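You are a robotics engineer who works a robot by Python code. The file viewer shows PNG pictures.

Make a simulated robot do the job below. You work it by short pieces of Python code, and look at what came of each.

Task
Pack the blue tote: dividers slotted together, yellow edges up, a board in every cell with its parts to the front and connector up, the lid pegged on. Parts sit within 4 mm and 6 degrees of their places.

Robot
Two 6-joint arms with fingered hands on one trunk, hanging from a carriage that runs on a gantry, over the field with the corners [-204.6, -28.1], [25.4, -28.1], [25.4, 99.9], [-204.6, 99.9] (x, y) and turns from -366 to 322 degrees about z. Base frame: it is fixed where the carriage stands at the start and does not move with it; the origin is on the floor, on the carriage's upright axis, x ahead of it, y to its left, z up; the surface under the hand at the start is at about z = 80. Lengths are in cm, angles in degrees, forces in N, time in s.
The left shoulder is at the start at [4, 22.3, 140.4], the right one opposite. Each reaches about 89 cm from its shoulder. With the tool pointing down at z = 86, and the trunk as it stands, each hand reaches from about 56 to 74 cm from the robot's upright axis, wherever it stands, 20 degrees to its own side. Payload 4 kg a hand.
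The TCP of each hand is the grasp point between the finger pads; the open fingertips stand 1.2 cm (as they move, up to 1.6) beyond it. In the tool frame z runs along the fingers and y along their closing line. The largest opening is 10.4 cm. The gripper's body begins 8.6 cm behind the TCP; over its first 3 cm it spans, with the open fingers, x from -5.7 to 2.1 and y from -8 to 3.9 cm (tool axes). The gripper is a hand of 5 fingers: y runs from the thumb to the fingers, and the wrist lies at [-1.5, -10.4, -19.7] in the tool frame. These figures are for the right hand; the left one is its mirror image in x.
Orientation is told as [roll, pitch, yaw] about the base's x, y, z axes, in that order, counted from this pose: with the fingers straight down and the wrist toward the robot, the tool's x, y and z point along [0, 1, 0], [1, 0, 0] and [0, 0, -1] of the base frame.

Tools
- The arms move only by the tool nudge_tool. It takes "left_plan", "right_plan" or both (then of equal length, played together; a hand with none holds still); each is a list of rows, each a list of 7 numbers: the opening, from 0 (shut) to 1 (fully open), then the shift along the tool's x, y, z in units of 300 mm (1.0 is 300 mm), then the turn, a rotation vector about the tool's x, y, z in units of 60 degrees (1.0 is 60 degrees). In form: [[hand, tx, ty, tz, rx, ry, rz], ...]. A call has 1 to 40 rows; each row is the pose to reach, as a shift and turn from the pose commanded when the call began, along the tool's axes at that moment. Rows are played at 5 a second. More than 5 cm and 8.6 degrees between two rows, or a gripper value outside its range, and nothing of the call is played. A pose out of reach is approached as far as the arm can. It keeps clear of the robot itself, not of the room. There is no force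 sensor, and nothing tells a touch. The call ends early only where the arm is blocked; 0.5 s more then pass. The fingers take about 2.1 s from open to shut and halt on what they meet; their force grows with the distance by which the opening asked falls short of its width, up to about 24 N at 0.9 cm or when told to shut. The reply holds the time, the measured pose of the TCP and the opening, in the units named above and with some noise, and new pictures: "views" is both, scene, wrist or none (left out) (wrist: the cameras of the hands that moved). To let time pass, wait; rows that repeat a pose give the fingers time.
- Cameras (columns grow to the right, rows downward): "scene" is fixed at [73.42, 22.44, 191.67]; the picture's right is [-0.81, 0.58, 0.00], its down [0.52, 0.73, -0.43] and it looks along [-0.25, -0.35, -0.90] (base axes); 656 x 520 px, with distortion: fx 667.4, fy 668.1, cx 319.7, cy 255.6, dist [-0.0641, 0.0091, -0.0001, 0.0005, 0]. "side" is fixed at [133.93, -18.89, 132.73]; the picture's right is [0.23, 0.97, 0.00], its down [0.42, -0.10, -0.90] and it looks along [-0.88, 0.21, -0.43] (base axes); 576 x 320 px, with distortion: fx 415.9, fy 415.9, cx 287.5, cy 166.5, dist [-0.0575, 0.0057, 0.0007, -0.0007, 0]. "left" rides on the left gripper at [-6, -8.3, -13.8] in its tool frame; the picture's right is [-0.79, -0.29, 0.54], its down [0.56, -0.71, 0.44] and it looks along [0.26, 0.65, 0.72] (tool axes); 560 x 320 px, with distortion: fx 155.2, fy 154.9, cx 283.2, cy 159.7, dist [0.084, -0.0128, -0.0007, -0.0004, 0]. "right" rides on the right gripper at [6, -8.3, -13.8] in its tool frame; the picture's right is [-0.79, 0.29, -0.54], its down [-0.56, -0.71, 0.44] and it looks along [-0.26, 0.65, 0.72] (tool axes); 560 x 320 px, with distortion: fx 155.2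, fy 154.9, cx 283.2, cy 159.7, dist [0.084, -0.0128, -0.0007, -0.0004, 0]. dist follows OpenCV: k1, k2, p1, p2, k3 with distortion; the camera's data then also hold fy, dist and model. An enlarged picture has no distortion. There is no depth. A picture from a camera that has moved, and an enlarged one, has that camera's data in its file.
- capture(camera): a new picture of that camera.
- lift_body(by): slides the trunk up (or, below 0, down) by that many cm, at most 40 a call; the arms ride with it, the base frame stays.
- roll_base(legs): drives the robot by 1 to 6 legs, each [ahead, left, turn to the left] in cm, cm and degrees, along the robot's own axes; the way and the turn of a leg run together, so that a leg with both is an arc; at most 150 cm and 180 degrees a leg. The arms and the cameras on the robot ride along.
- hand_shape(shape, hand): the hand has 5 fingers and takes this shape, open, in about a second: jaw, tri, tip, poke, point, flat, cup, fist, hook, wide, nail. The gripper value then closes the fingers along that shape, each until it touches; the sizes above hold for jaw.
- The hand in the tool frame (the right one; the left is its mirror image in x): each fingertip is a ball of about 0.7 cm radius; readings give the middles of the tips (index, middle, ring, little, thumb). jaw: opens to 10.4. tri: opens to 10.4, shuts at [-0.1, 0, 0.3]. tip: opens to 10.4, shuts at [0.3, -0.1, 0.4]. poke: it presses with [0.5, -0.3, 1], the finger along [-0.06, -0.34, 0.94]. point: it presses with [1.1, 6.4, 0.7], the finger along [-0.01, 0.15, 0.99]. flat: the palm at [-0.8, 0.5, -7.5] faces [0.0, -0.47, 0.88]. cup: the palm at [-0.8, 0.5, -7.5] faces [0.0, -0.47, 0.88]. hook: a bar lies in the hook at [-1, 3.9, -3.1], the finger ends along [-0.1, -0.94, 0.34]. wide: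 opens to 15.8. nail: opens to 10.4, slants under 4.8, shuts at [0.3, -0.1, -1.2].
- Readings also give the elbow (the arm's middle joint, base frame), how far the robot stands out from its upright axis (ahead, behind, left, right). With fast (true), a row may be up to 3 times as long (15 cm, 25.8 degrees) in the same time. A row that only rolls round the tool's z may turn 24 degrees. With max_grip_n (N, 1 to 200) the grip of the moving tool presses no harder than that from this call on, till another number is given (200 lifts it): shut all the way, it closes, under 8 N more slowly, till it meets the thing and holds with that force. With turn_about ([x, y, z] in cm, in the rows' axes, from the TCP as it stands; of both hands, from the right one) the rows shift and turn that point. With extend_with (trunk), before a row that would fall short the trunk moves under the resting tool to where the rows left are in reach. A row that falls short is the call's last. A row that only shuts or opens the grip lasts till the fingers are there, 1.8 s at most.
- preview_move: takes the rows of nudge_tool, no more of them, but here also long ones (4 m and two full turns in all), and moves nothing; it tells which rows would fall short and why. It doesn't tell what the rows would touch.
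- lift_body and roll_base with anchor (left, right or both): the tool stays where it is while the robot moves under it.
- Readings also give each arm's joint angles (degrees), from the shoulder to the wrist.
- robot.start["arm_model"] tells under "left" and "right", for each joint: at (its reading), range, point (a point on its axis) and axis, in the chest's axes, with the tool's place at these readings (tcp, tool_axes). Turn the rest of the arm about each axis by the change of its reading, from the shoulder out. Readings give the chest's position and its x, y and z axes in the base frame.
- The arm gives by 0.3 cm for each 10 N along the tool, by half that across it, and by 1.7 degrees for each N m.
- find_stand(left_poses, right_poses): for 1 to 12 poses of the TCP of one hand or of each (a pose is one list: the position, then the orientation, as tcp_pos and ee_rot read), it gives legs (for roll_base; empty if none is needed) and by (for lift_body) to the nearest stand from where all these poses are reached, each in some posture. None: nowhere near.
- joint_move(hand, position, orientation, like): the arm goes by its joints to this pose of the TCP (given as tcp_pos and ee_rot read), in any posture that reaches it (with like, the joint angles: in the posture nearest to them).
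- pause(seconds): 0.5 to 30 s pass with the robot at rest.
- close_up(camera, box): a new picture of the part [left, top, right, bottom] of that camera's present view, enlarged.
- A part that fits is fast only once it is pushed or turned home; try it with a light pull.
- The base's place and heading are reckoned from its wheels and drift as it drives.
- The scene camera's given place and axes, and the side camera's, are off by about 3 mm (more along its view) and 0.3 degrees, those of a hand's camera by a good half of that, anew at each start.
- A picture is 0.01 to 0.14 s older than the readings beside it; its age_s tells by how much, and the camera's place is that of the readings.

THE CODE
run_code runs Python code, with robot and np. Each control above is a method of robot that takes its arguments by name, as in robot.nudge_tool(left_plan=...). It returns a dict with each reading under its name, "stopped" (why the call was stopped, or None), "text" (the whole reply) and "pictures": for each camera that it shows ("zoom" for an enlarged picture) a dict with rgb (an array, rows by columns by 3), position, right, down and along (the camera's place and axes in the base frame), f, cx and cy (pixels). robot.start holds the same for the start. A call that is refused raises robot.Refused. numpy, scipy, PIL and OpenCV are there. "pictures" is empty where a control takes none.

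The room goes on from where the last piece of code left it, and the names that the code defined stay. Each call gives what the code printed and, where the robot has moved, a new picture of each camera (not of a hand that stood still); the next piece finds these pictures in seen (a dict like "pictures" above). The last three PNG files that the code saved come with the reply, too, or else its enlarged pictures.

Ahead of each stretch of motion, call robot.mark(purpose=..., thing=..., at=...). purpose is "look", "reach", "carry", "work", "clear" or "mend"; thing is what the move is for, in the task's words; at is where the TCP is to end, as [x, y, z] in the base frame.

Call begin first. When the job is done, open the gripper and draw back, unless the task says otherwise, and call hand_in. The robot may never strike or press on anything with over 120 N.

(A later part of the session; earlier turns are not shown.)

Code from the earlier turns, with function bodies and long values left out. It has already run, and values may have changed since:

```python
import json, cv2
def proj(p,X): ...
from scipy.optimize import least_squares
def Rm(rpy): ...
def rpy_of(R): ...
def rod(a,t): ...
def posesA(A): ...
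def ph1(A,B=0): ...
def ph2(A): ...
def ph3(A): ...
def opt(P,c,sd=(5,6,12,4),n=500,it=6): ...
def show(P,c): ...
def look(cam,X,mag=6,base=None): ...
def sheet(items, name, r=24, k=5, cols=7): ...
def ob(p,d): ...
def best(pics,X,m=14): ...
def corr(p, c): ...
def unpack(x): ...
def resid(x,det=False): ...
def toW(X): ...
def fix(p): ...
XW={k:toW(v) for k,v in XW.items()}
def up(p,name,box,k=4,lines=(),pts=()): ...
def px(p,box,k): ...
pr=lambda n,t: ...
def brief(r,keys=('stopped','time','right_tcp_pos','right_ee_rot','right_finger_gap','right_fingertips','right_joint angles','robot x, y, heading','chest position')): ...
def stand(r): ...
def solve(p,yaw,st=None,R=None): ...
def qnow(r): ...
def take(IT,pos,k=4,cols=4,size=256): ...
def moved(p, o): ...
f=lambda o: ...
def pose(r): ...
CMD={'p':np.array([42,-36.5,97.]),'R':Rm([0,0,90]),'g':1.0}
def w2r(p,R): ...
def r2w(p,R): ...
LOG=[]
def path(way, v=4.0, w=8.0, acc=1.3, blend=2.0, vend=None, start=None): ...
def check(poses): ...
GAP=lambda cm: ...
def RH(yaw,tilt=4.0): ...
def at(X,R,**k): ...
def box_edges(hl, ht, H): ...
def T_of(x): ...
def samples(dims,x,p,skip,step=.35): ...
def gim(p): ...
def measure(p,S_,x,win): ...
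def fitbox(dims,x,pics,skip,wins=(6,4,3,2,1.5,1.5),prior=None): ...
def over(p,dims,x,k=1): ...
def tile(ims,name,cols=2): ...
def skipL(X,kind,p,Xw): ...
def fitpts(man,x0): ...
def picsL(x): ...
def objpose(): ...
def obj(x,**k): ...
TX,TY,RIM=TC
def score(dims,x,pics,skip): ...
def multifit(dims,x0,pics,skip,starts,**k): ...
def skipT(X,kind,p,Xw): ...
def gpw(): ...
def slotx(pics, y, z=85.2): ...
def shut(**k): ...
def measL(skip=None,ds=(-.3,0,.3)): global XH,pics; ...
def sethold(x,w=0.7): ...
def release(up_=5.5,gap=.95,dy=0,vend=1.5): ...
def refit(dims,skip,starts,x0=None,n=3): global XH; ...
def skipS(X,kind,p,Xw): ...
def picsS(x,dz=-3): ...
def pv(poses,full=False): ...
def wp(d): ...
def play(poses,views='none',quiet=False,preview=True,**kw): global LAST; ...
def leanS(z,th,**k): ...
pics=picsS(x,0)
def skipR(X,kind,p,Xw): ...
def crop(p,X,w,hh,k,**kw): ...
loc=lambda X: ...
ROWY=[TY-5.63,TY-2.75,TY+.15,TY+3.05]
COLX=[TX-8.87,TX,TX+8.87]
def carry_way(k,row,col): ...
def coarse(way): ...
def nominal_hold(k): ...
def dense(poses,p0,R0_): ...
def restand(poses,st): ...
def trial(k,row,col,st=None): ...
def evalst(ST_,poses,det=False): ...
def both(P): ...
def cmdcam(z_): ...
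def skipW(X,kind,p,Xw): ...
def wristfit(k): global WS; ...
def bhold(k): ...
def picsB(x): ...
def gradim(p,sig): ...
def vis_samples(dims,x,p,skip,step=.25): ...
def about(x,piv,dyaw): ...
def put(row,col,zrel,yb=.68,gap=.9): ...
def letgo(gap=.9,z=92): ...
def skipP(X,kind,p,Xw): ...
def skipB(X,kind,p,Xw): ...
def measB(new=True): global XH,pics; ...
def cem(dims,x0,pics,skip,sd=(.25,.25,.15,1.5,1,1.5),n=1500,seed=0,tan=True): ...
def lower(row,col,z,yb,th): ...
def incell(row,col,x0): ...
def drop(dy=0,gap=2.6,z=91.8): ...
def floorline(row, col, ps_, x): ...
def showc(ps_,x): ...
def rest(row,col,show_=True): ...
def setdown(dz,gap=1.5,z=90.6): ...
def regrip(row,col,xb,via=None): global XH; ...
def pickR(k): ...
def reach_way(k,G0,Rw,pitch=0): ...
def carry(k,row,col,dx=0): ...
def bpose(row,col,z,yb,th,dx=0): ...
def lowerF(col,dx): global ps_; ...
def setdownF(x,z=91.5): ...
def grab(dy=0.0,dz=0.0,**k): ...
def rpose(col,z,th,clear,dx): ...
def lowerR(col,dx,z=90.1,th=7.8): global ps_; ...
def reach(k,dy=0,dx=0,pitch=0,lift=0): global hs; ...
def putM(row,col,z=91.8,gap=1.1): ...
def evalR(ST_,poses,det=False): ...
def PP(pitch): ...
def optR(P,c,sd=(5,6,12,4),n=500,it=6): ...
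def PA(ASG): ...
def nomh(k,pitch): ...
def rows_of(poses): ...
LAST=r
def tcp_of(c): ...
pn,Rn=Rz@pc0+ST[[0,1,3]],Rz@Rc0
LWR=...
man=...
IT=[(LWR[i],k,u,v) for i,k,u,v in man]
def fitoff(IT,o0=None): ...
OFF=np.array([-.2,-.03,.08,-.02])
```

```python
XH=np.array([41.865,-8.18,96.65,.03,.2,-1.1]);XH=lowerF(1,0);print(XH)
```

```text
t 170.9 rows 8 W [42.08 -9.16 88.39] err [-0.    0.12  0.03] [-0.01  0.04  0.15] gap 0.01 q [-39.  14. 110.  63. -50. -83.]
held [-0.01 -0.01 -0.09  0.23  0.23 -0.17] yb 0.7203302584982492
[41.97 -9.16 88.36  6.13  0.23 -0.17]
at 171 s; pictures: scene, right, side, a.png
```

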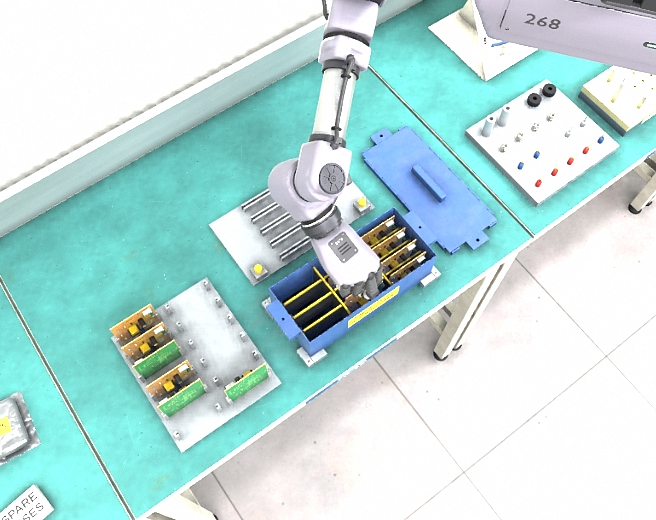

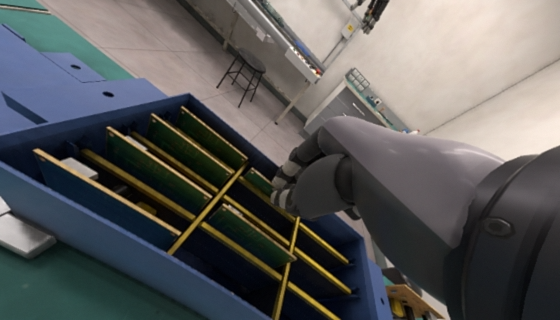

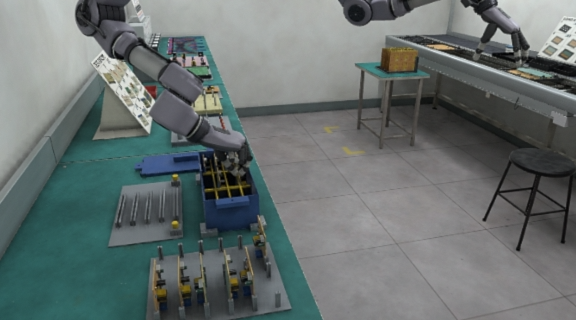

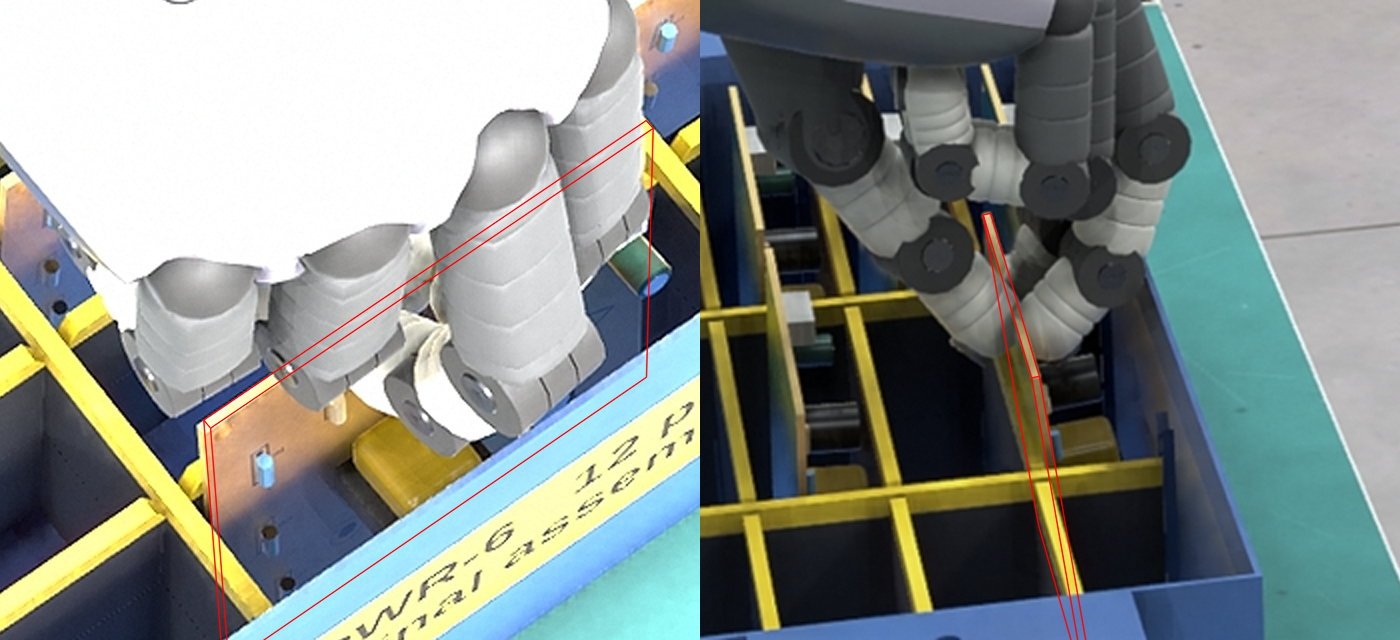

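```python
setdownF(XH,z=92.3);x,_=rest(3,1)
```

```text
t 171.4 rows 1 W [42.19 -9.24 87.94] err [ 0.11  0.02 -0.06] [-0.01  0.04  0.15] gap 0.01 q [-39.  13. 109.  64. -50. -83.]
t 173.7 rows 5 W [42.07 -8.84 92.53] err [-0.01 -0.08 -0.12] [ 0.01 -0.06  0.13] gap 0.74 q [-43.  15. 119.  59. -52. -75.]
rest (3, 1) 124 top rel [ 0.07  0.92 -0.08] [-1.48 -0.02  0.02] lean from top -0.7
at 174 s; pictures: scene, right, side, a.png
```

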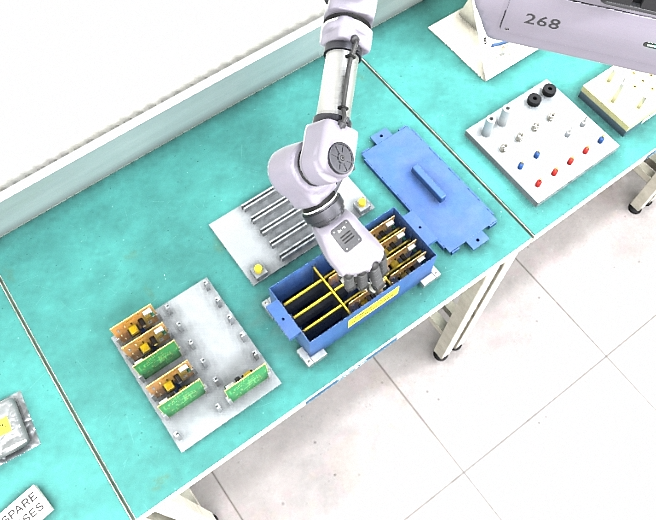

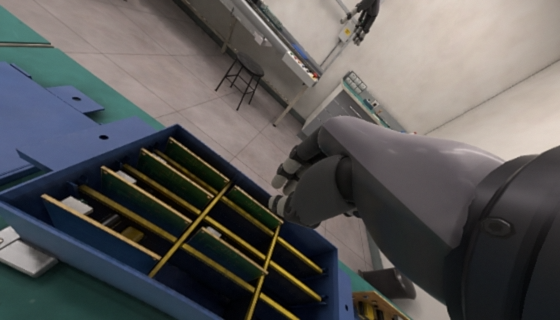

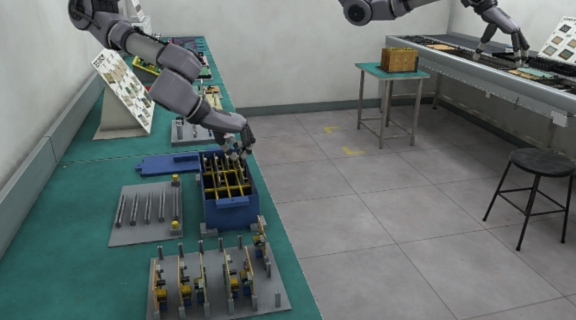

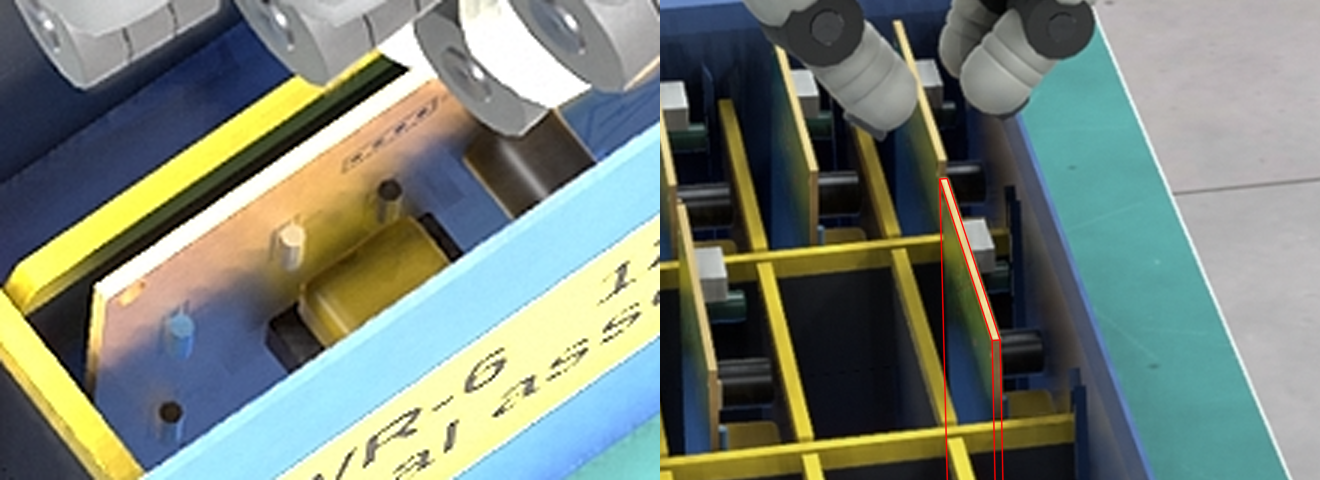

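```python
reach('f5',dy=.12,dx=-.1)
```

```text
28 (13.9, 19, [-10.0, -9.0, 86.0, -53.0, -78.0, 98.0])
t 179.7 rows 28 W [66.87 -7.8  88.1 ] err [ 0.08 -0.1  -0.09] [-0.09 -0.11 -0.11] gap 1.21 q [ 14.  -5.  51. -39. -94. 132.]
px per cm 91.22216261768492
at 180 s; pictures: scene, right, side, a.png
```

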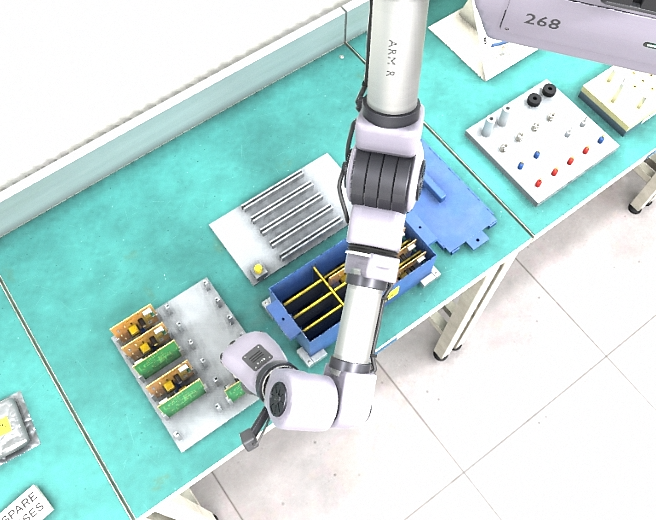

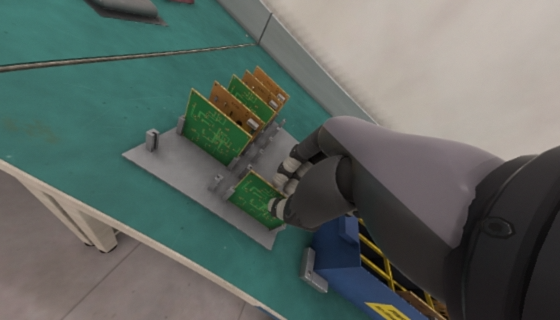

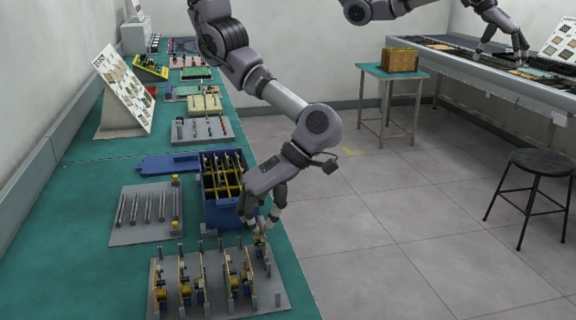

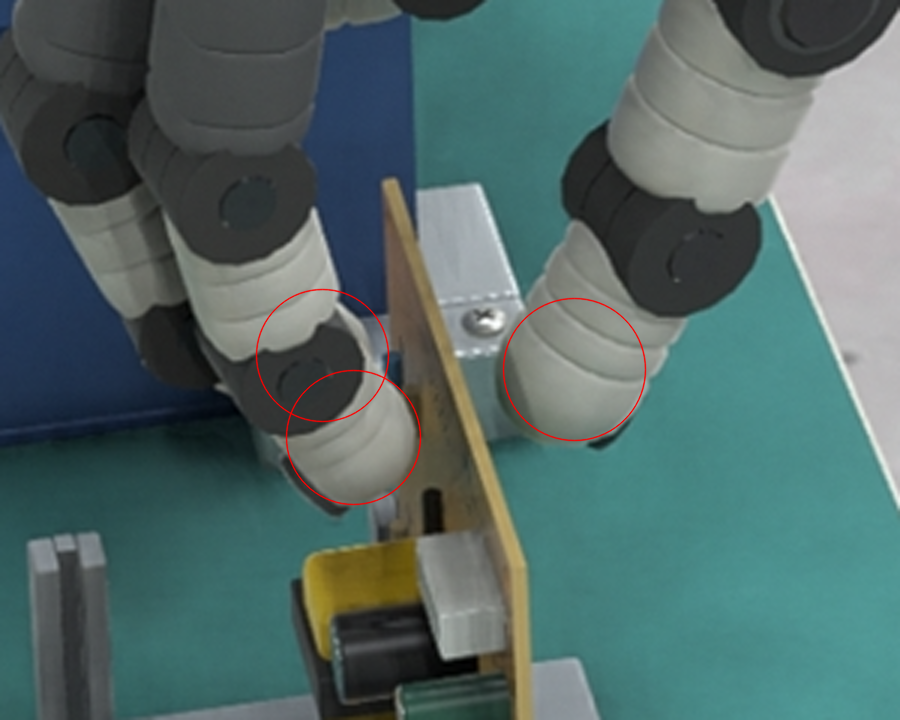

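```python
grab(max_grip_n=12)
carry('f5',2,1,0)
```

```text
t 180.8 rows 1 W [66.83 -7.79 88.09] err [ 0.04 -0.09 -0.1 ] [-0.09 -0.11 -0.01] gap 0.0 q [ 14.  -5.  52. -39. -94. 132.]
[[0.61, 0.61, 0.42], [-1.04, 0.31, 0.37], [-2.59, -0.72, -5.67], [-4.24, -0.87, -6.38], [0.05, -0.67, 0.19]]
29 (10.8, 4, [7.0, -8.0, 77.0, -46.0, -104.0, 116.0])
t 187.1 rows 29 W [ 42.2  -11.41  96.63] err [ 0.12 -0.04 -0.15] [-0.29 -0.13 -0.12] gap 0.0 q [-48.  18. 129.  49. -54. -62.]
[[0.67, 0.68, 0.28], [-1.04, 0.31, 0.37], [-2.69, -0.49, -6.62], [-4.3, -0.71, -7.01], [0.03, -0.63, 0.15]]
200 [ 42.14 -11.38  96.66  -1.44   0.81  -0.93] [ 0.16  0.   -0.29 -1.44  0.81 -0.93]
200 [ 42.15 -11.38  96.67  -1.43   0.82  -0.96] [ 0.17  0.   -0.28 -1.43  0.82 -0.96]
198 [ 42.14 -11.39  96.65  -1.44   0.78  -0.93] [ 0.16  0.   -0.3  -1.44  0.78 -0.93]
at 187 s; pictures: scene, right, side, a.png
```

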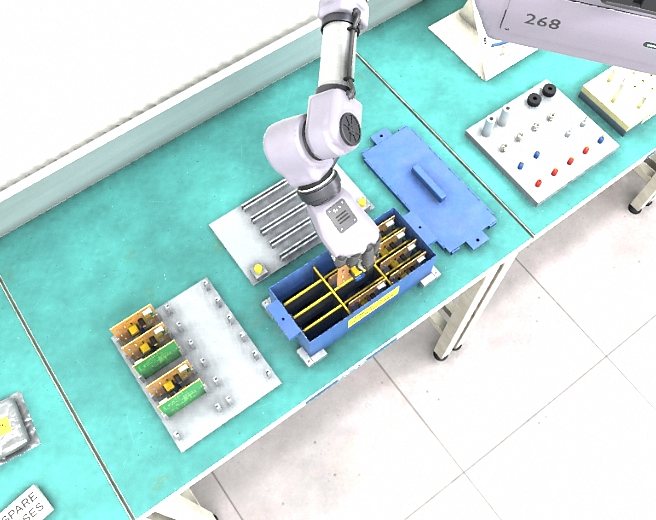

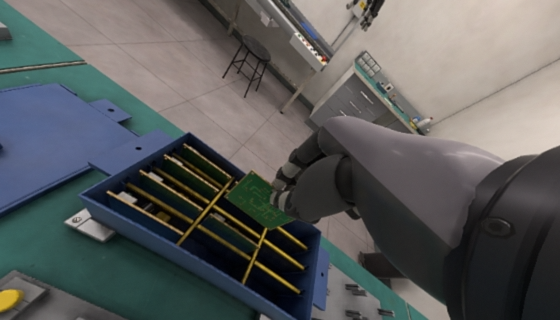

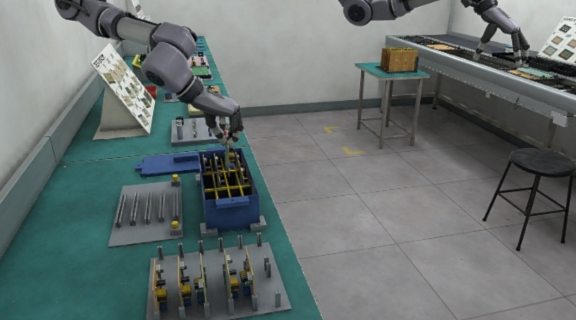

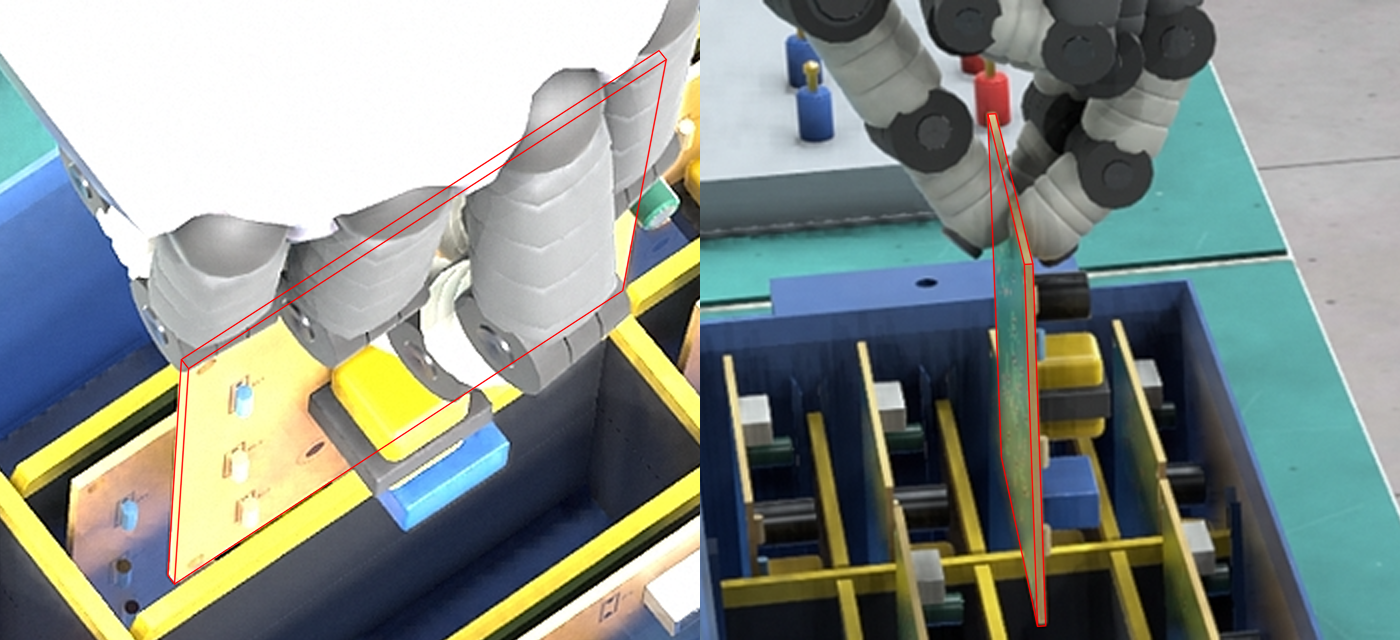

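```python
x,_=putM(2,1,z=92.5)
```

```text
t 189.1 rows 8 W [ 42.   -11.16  88.4 ] err [-0.    0.13 -0.15] [ 0.05  0.08 -0.14] gap 0.0 q [-41.  14. 112.  57. -50. -78.]
held [ 0.09  0.02  0.04  0.67  0.06 -0.51] yb 0.7919695072689077
t 189.9 rows 2 W [ 42.17 -11.25  87.91] err [ 0.17  0.11 -0.08] [ 0.05  0.08 -0.14] gap 0.0 q [-41.  14. 111.  58. -50. -79.]
t 192.0 rows 4 W [ 42.22 -11.42  92.72] err [ 0.22 -0.06 -0.13] [-0.05  0.06 -0.14] gap 1.13 q [-45.  17. 121.  55. -51. -71.]
rest (2, 1) 127 top rel [ 0.14  1.11 -0.07] [-3.35 -0.08 -0.25] lean from top 2.7
at 192 s; pictures: scene, right, side, b.png, a.png
```

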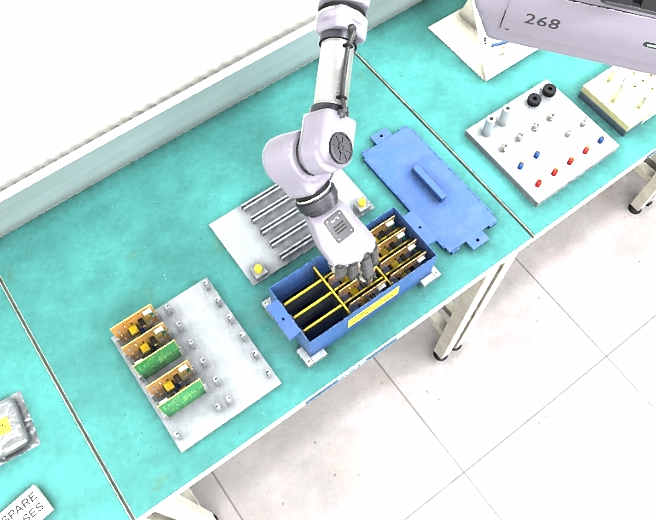

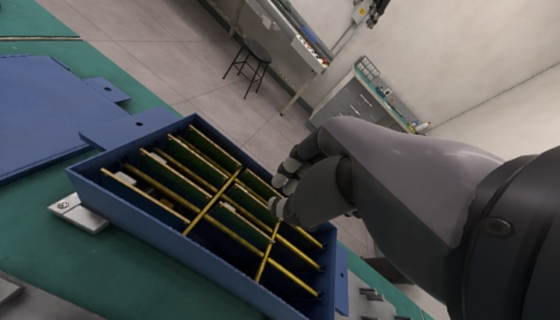

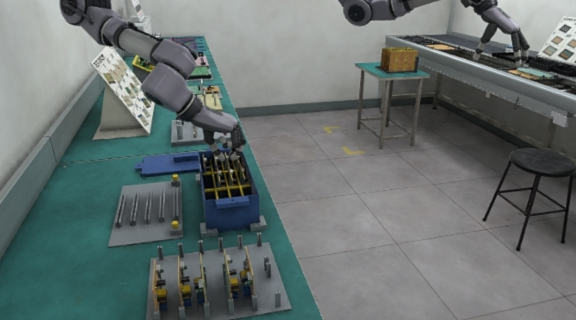

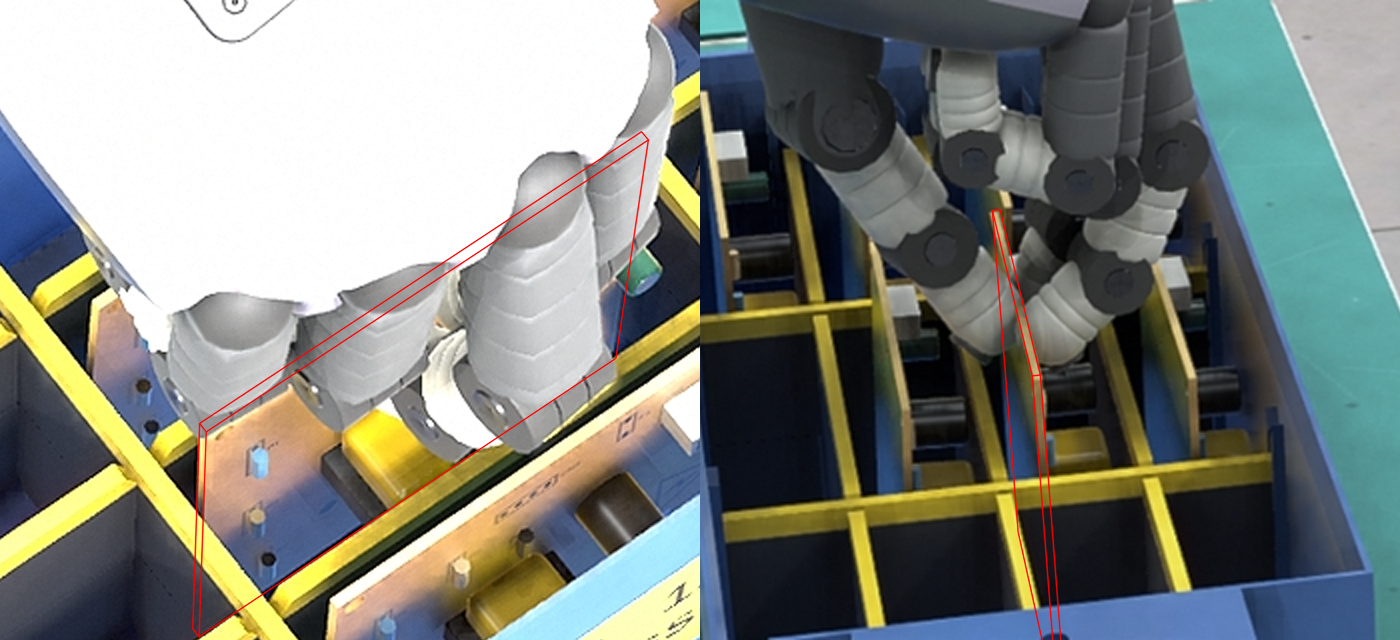

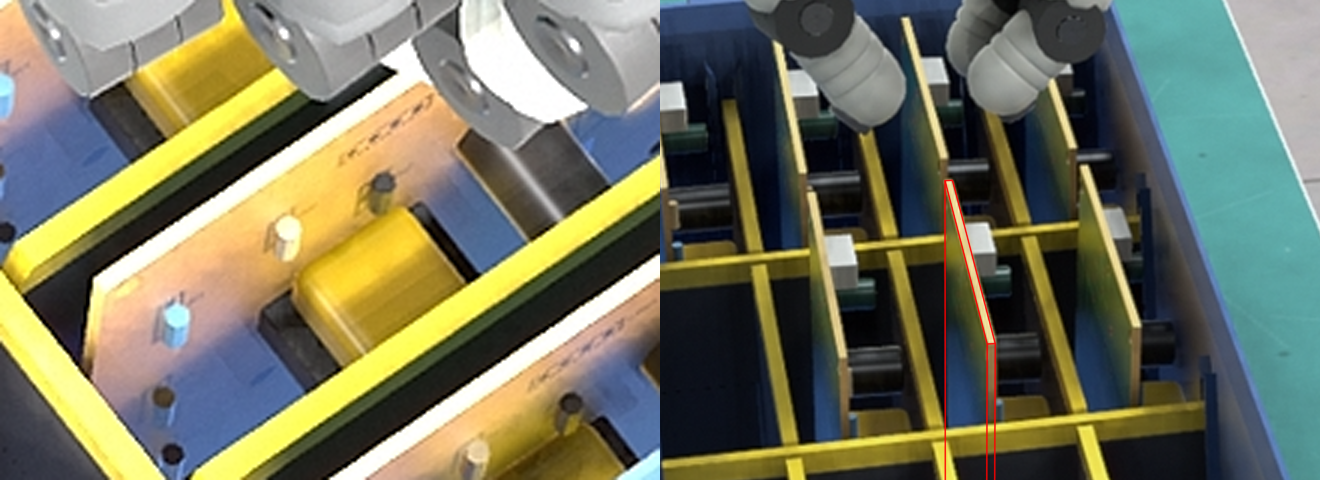

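```python
reach('n4',dy=.1,dx=-.1)
```

```text
28 (19.8, 3, [-46.0, 16.0, 120.0, 45.0, -38.0, -50.0])
t 198.0 rows 28 W [ 76.83 -11.66  87.96] err [ 0.07  0.05 -0.23] [-0.09 -0.11 -0.21] gap 1.22 q [ 30.   4.  26. -34. -82. 132.]
px per cm 102.98746613879923
at 198 s; pictures: scene, right, side, a.png
```

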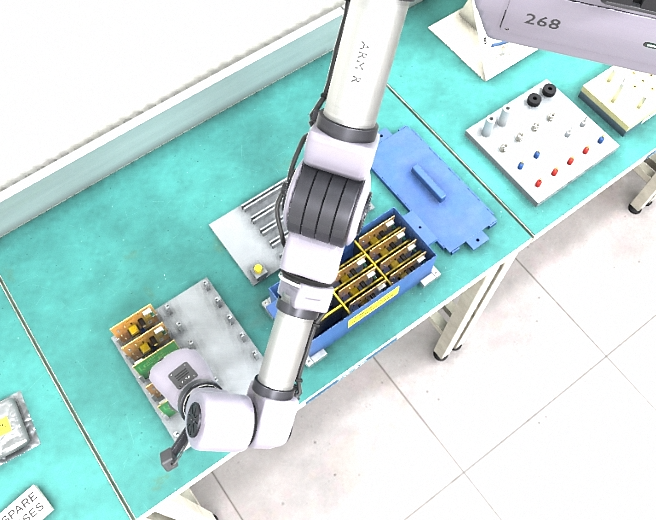

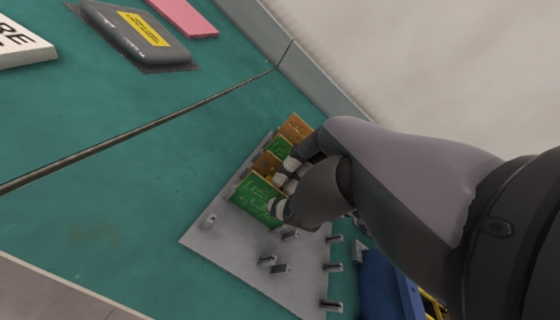

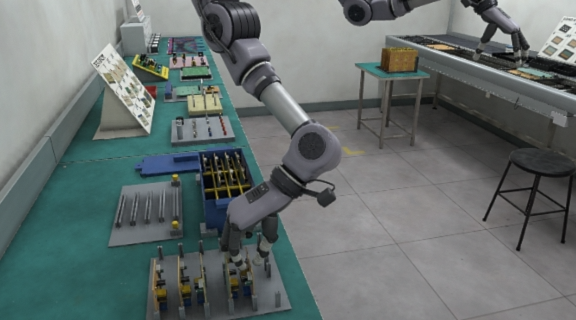

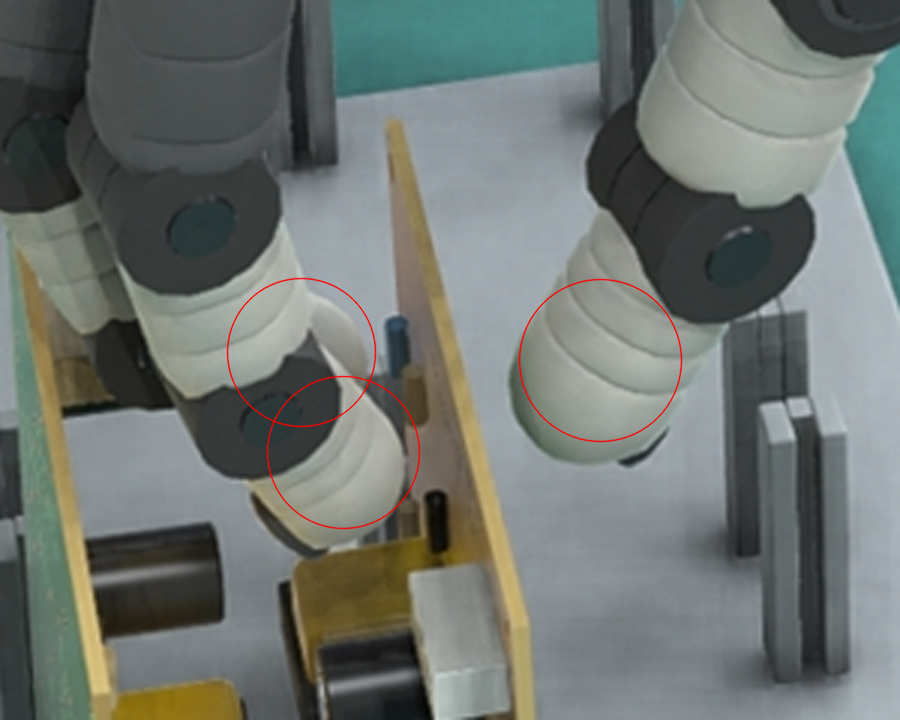

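```python
grab(dy=.03,dz=.17,max_grip_n=12)
carry('n4',0,1,0)
```

```text
t 199.2 rows 2 W [ 76.88 -11.87  88.2 ] err [ 0.12 -0.19 -0.16] [-0.09 -0.11 -0.21] gap 0.02 q [ 30.   4.  27. -33. -82. 132.]
[[0.64, 0.41, 0.36], [-1.04, 0.38, 0.32], [-2.6, -0.85, -5.72], [-4.19, -1.03, -6.26], [-0.06, -0.81, 0.27]]
29 (7.8, 26, [-58.0, 36.0, 129.0, 55.0, -33.0, -52.0])
t 205.5 rows 29 W [ 42.29 -17.07  96.8 ] err [ 0.21  0.08 -0.15] [-0.06 -0.41  0.05] gap 0.02 q [-57.  34. 129.  59. -38. -61.]
[[0.57, 0.62, 0.43], [-1.03, 0.39, 0.44], [-2.7, -0.4, -6.6], [-4.27, -0.68, -7.09], [-0.01, -0.52, 0.33]]
223 [ 42.39 -17.07  96.95  -1.13   1.91  -1.13] [ 0.41  0.1   0.   -1.13  1.91 -1.13]
219 [ 42.34 -17.07  96.95  -1.02   1.37  -1.05] [ 0.35  0.09  0.   -1.02  1.37 -1.05]
216 [ 42.33 -17.07  96.96  -1.1    1.33  -1.07] [ 0.35  0.1   0.01 -1.1   1.33 -1.07]
at 205 s; pictures: scene, right, side, a.png
```

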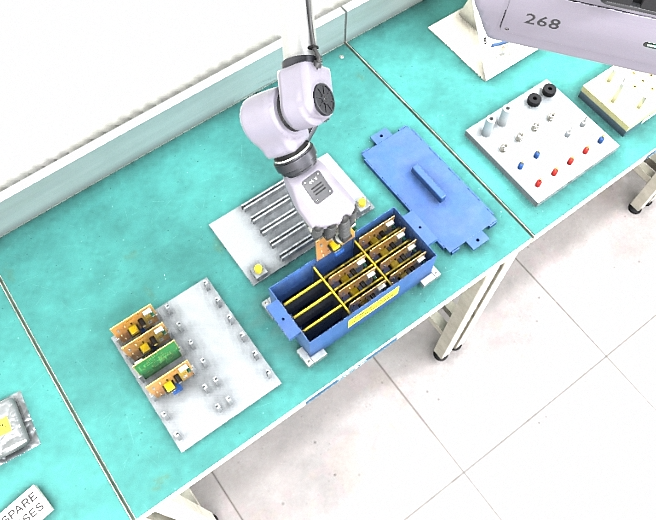

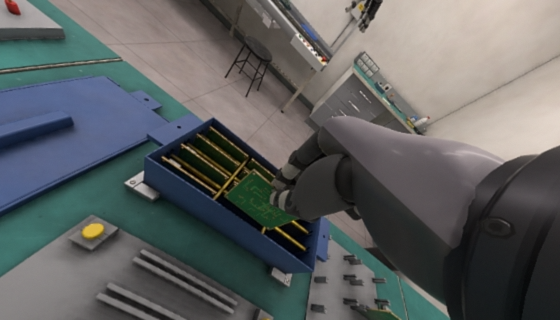

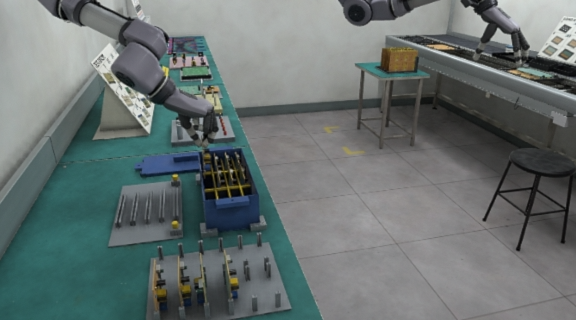

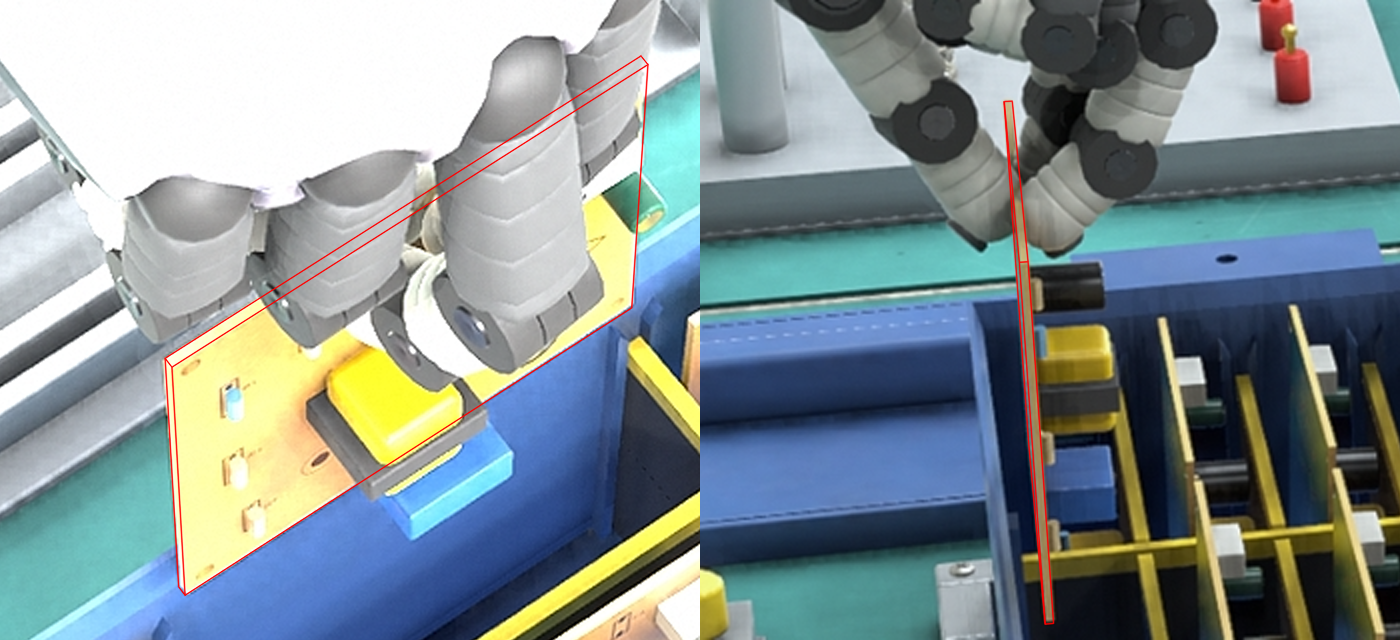

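```python
XH=np.array([42.38,-17.07,96.95,-1.1,1.75,-1.1]);XH=lowerR(1,0);print(XH, XH[0]-COLX[1])
```

```text
t 207.4 rows 8 W [ 41.84 -17.83  89.87] err [ 0.01  0.1  -0.12] [-0.11 -0.11 -0.24] gap 0.02 q [-50.  32. 109.  92. -36. -98.]
held [-0.03  0.02 -0.09  1.28  0.02 -0.02] yb 1.0523256839374362
gap to wall at ends [0.15, 0.15]
[ 41.95 -17.9   90.01   9.08   0.02  -0.02] -0.03032455251452859
at 207 s; pictures: scene, right, side, a.png
```

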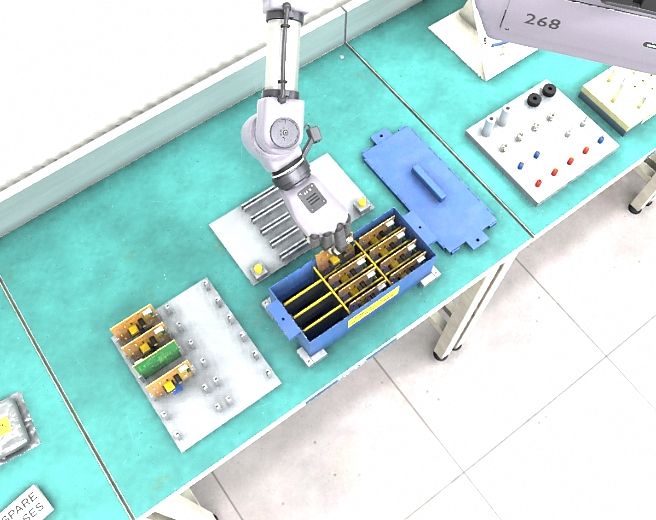

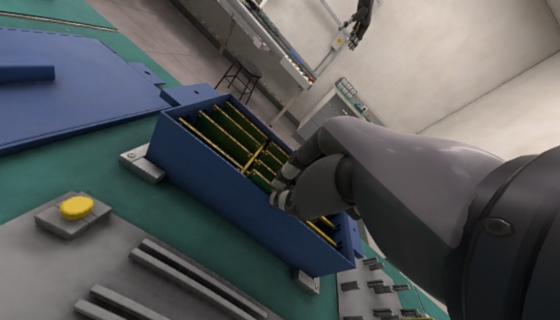

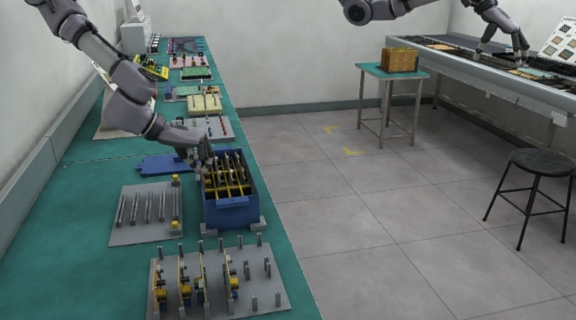

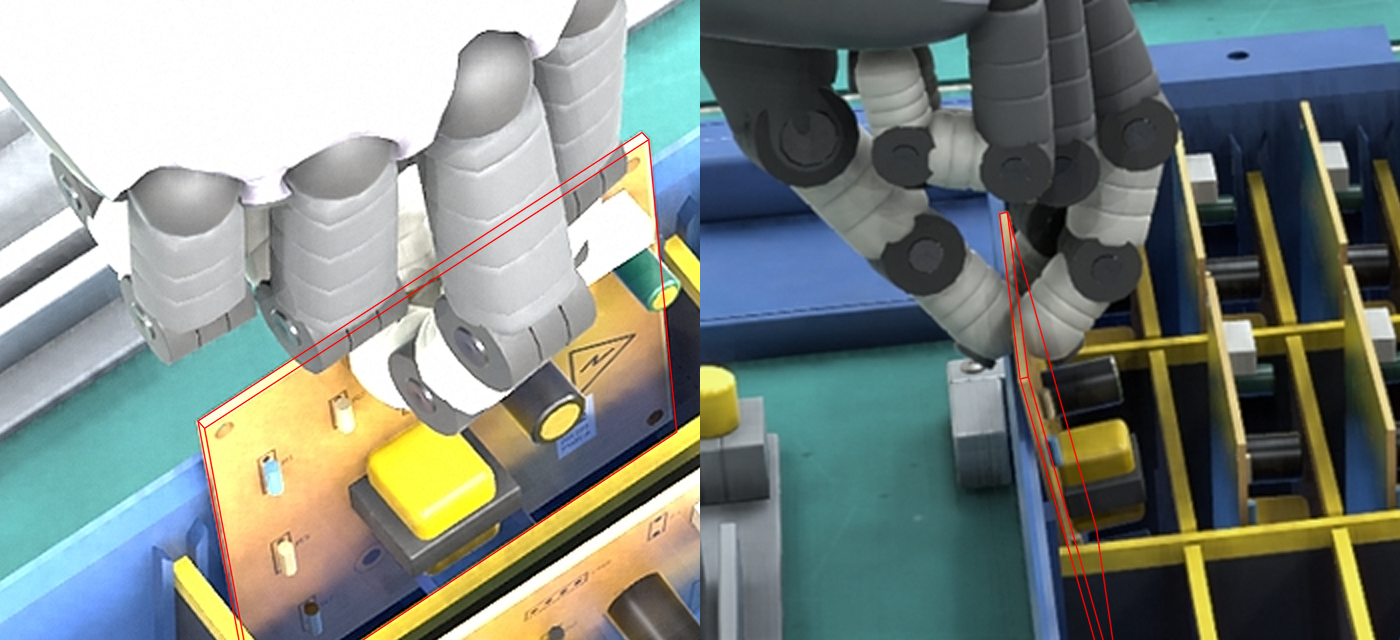

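```python
def dropR(XH,col,dx):
    x=XH.copy();x[3]=(x[3]+7.8)/2;x[4]*=.5;sethold(x,w=0)
    r=play(path([obj(rpose(col,89.8,7.8,-.02,dx))],v=.5))
    G0,Rw=gpw();robot.mark(purpose='clear',thing='board',at=[*G0[:2],G0[2]])
    r=play([(CMD['p'],CMD['R'],GAP(2.4))],max_grip_n=200)
    return rest(0,col)
x,_=dropR(XH,1,-.02)
```

```text
t 208.5 rows 1 W [ 41.93 -18.16  89.59] err [ 0.09 -0.13 -0.18] [ 0.2   0.15 -0.18] gap 0.02 q [-50.  32. 109.  91. -36. -98.]
t 210.1 rows 1 W [ 41.79 -18.13  89.61] err [-0.05 -0.1  -0.16] [ 0.08  0.23 -0.35] gap 2.28 q [-50.  32. 109.  91. -36. -98.]
rest (0, 1) 110 top rel [-0.04  0.49 -0.08] [ 3.76  0.02 -0.05] lean from top -8.2
at 210 s; pictures: scene, right, side, a.png
```

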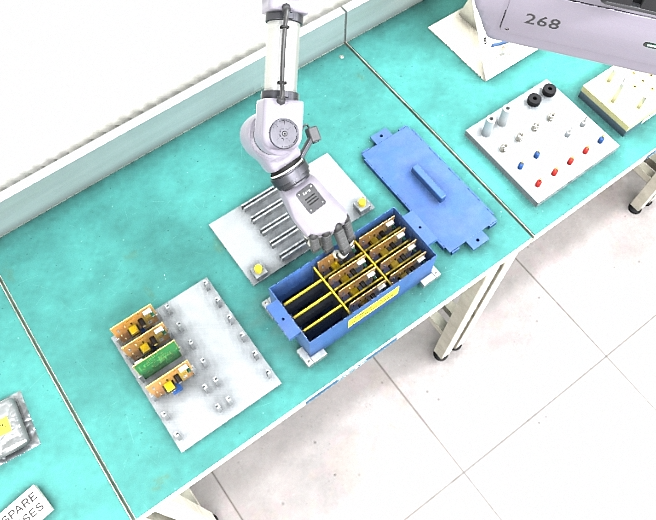

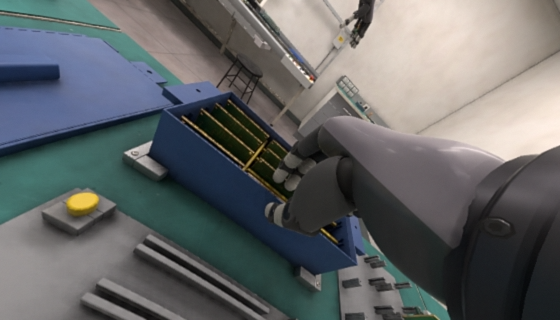

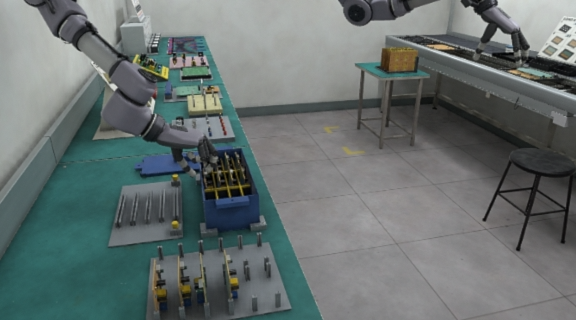

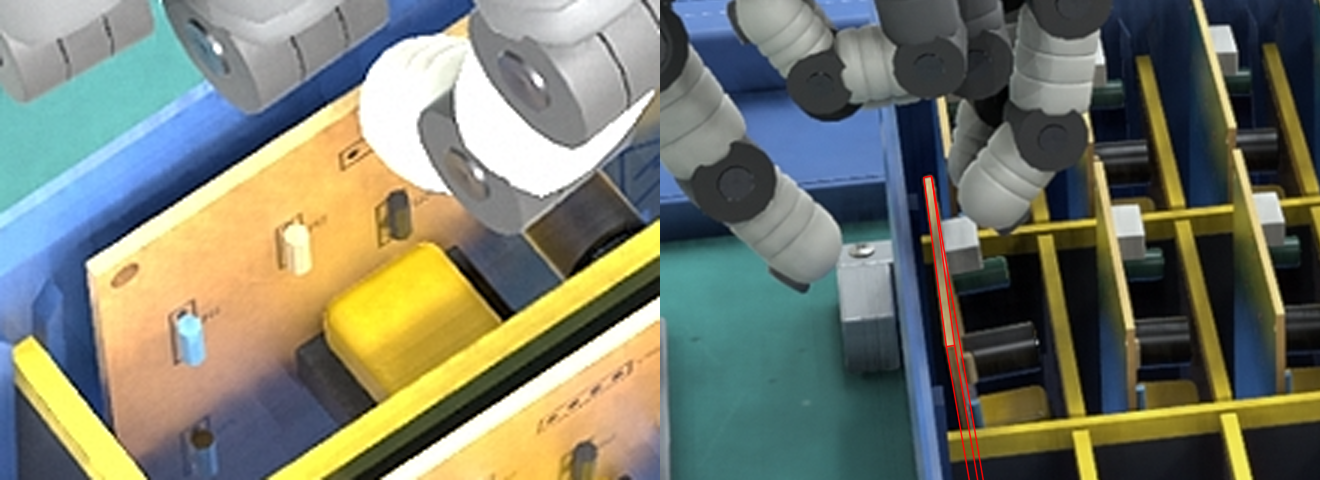

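```python
XHov=np.array([42.38,-17.07,96.95,-1.1,1.75,-1.1]);phov=pics[0]
def facetex(p,x,s=60,y=.08):
    t,R=T_of(x);gx,gz=np.meshgrid(np.arange(4.1,-4.1,-1/s),np.arange(.2,-7.9,-1/s))
    uv=proj(p,np.stack([gx,gx*0+y,gz],-1).reshape(-1,3)@R.T+t).reshape(*gx.shape,2).astype(np.float32)
    return cv2.remap(np.asarray(p['rgb']).astype(np.uint8),uv[...,0],uv[...,1],cv2.INTER_CUBIC)
pn_=_[0]
ims=[facetex(phov,XHov)]+[facetex(pn_,np.r_[x[:3],th,0,0]) for th in(2,4,6)]
for im in ims:
    for z in range(8): im[int((.2+z)*60),:40]=(255,0,0)
tile(ims,'a.png',4)
```

```text
at 210 s; pictures: a.png
```

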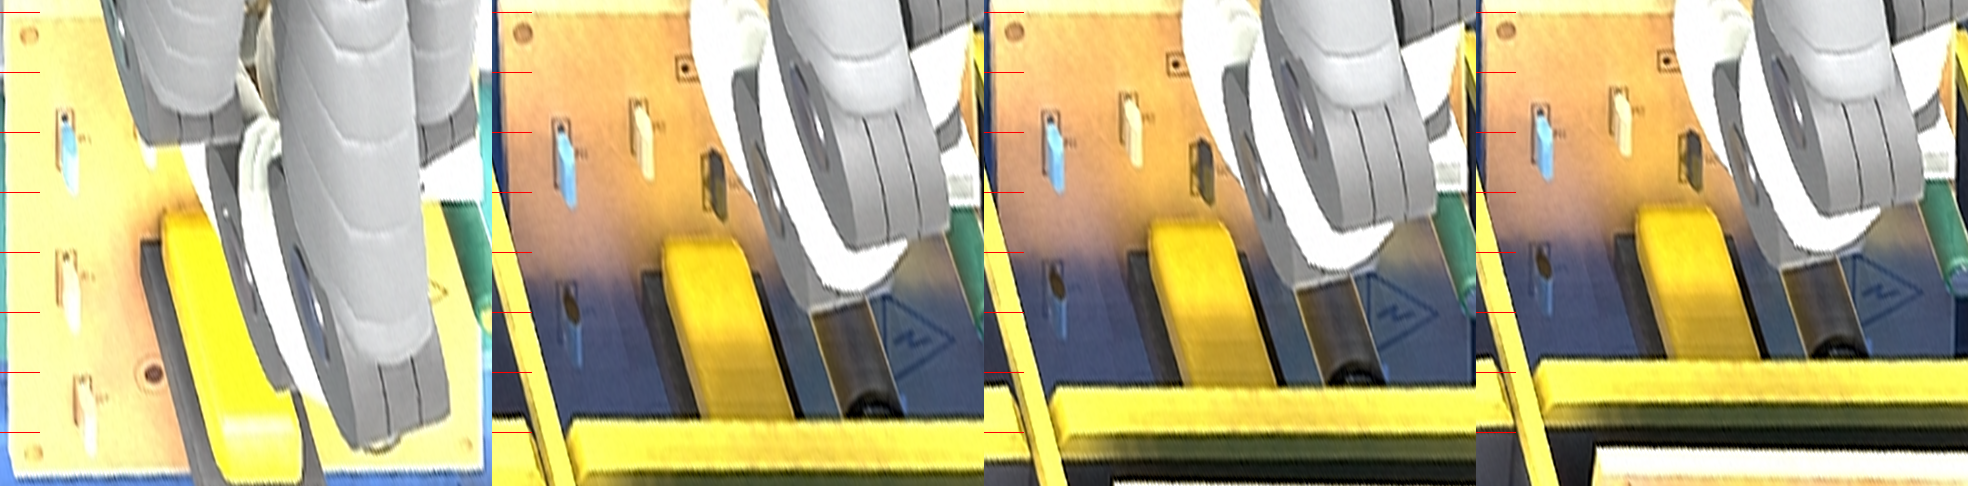

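```python
def tipsW():
    pw,Rw=r2w(CMD['p'],CMD['R']);return np.array([pw+Rw@np.array(t) for t in LAST['right_fingertips']])
def tipview(X,name='a.png',cams=('side','scene'),idx=(0,1,4),w=200,hh=160,k=4,pts=(),lines=()):
    tips=tipsW();ims=[];out=[]
    for c in cams:
        p=fix(look(c,X,6)) if c!='right' else moved(look('right',X,4),OFF);H,W=p['rgb'].shape[:2];u,v=proj(p,np.array(X,float))[0];u0=int(np.clip(u-w/2,0,W-w));v0=int(np.clip(v-hh/2,0,H-hh))
        im=up(p,None,(u0,v0,u0+w,v0+hh),k,pts=pts,lines=lines)
        for i in idx:
            u,v=(proj(p,tips[i])[0]-[u0,v0]+.5)*k-.5;cv2.circle(im,(int(round(u)),int(round(v))),int(k*(.8 if i==4 else .74)*p['f']/((tips[i]-p['position'])@p['along'])),(255,0,0),1,cv2.LINE_AA)
        ims.append(im);out.append(px(p,(u0,v0),k));print(c,'px/cm',k*p['f']/np.linalg.norm(np.array(X)-p['position']))
    tile(ims,name,len(ims));return out
print(tipsW()-[COLX[1],ROWY[0],0],rpy_of(r2w(CMD['p'],CMD['R'])[1]))
XB0=x.copy()
tipview([42,ROWY[0]+.3,88.8],lines=[([38,ROWY[0],RIM],[46,ROWY[0],RIM]),([38,ROWY[0]-.3,RIM],[46,ROWY[0]-.3,RIM])])
```

```text
[[-1.11  1.71 89.8 ]
 [ 0.68  1.79 89.93]
 [ 2.39 -1.94 95.19]
 [ 3.97 -2.09 95.78]
 [ 0.09 -2.04 88.98]] [ -2.83 -13.99  97.49]
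side px/cm 97.26159835976972
scene px/cm 139.2279301051971
at 210 s; pictures: a.png
```

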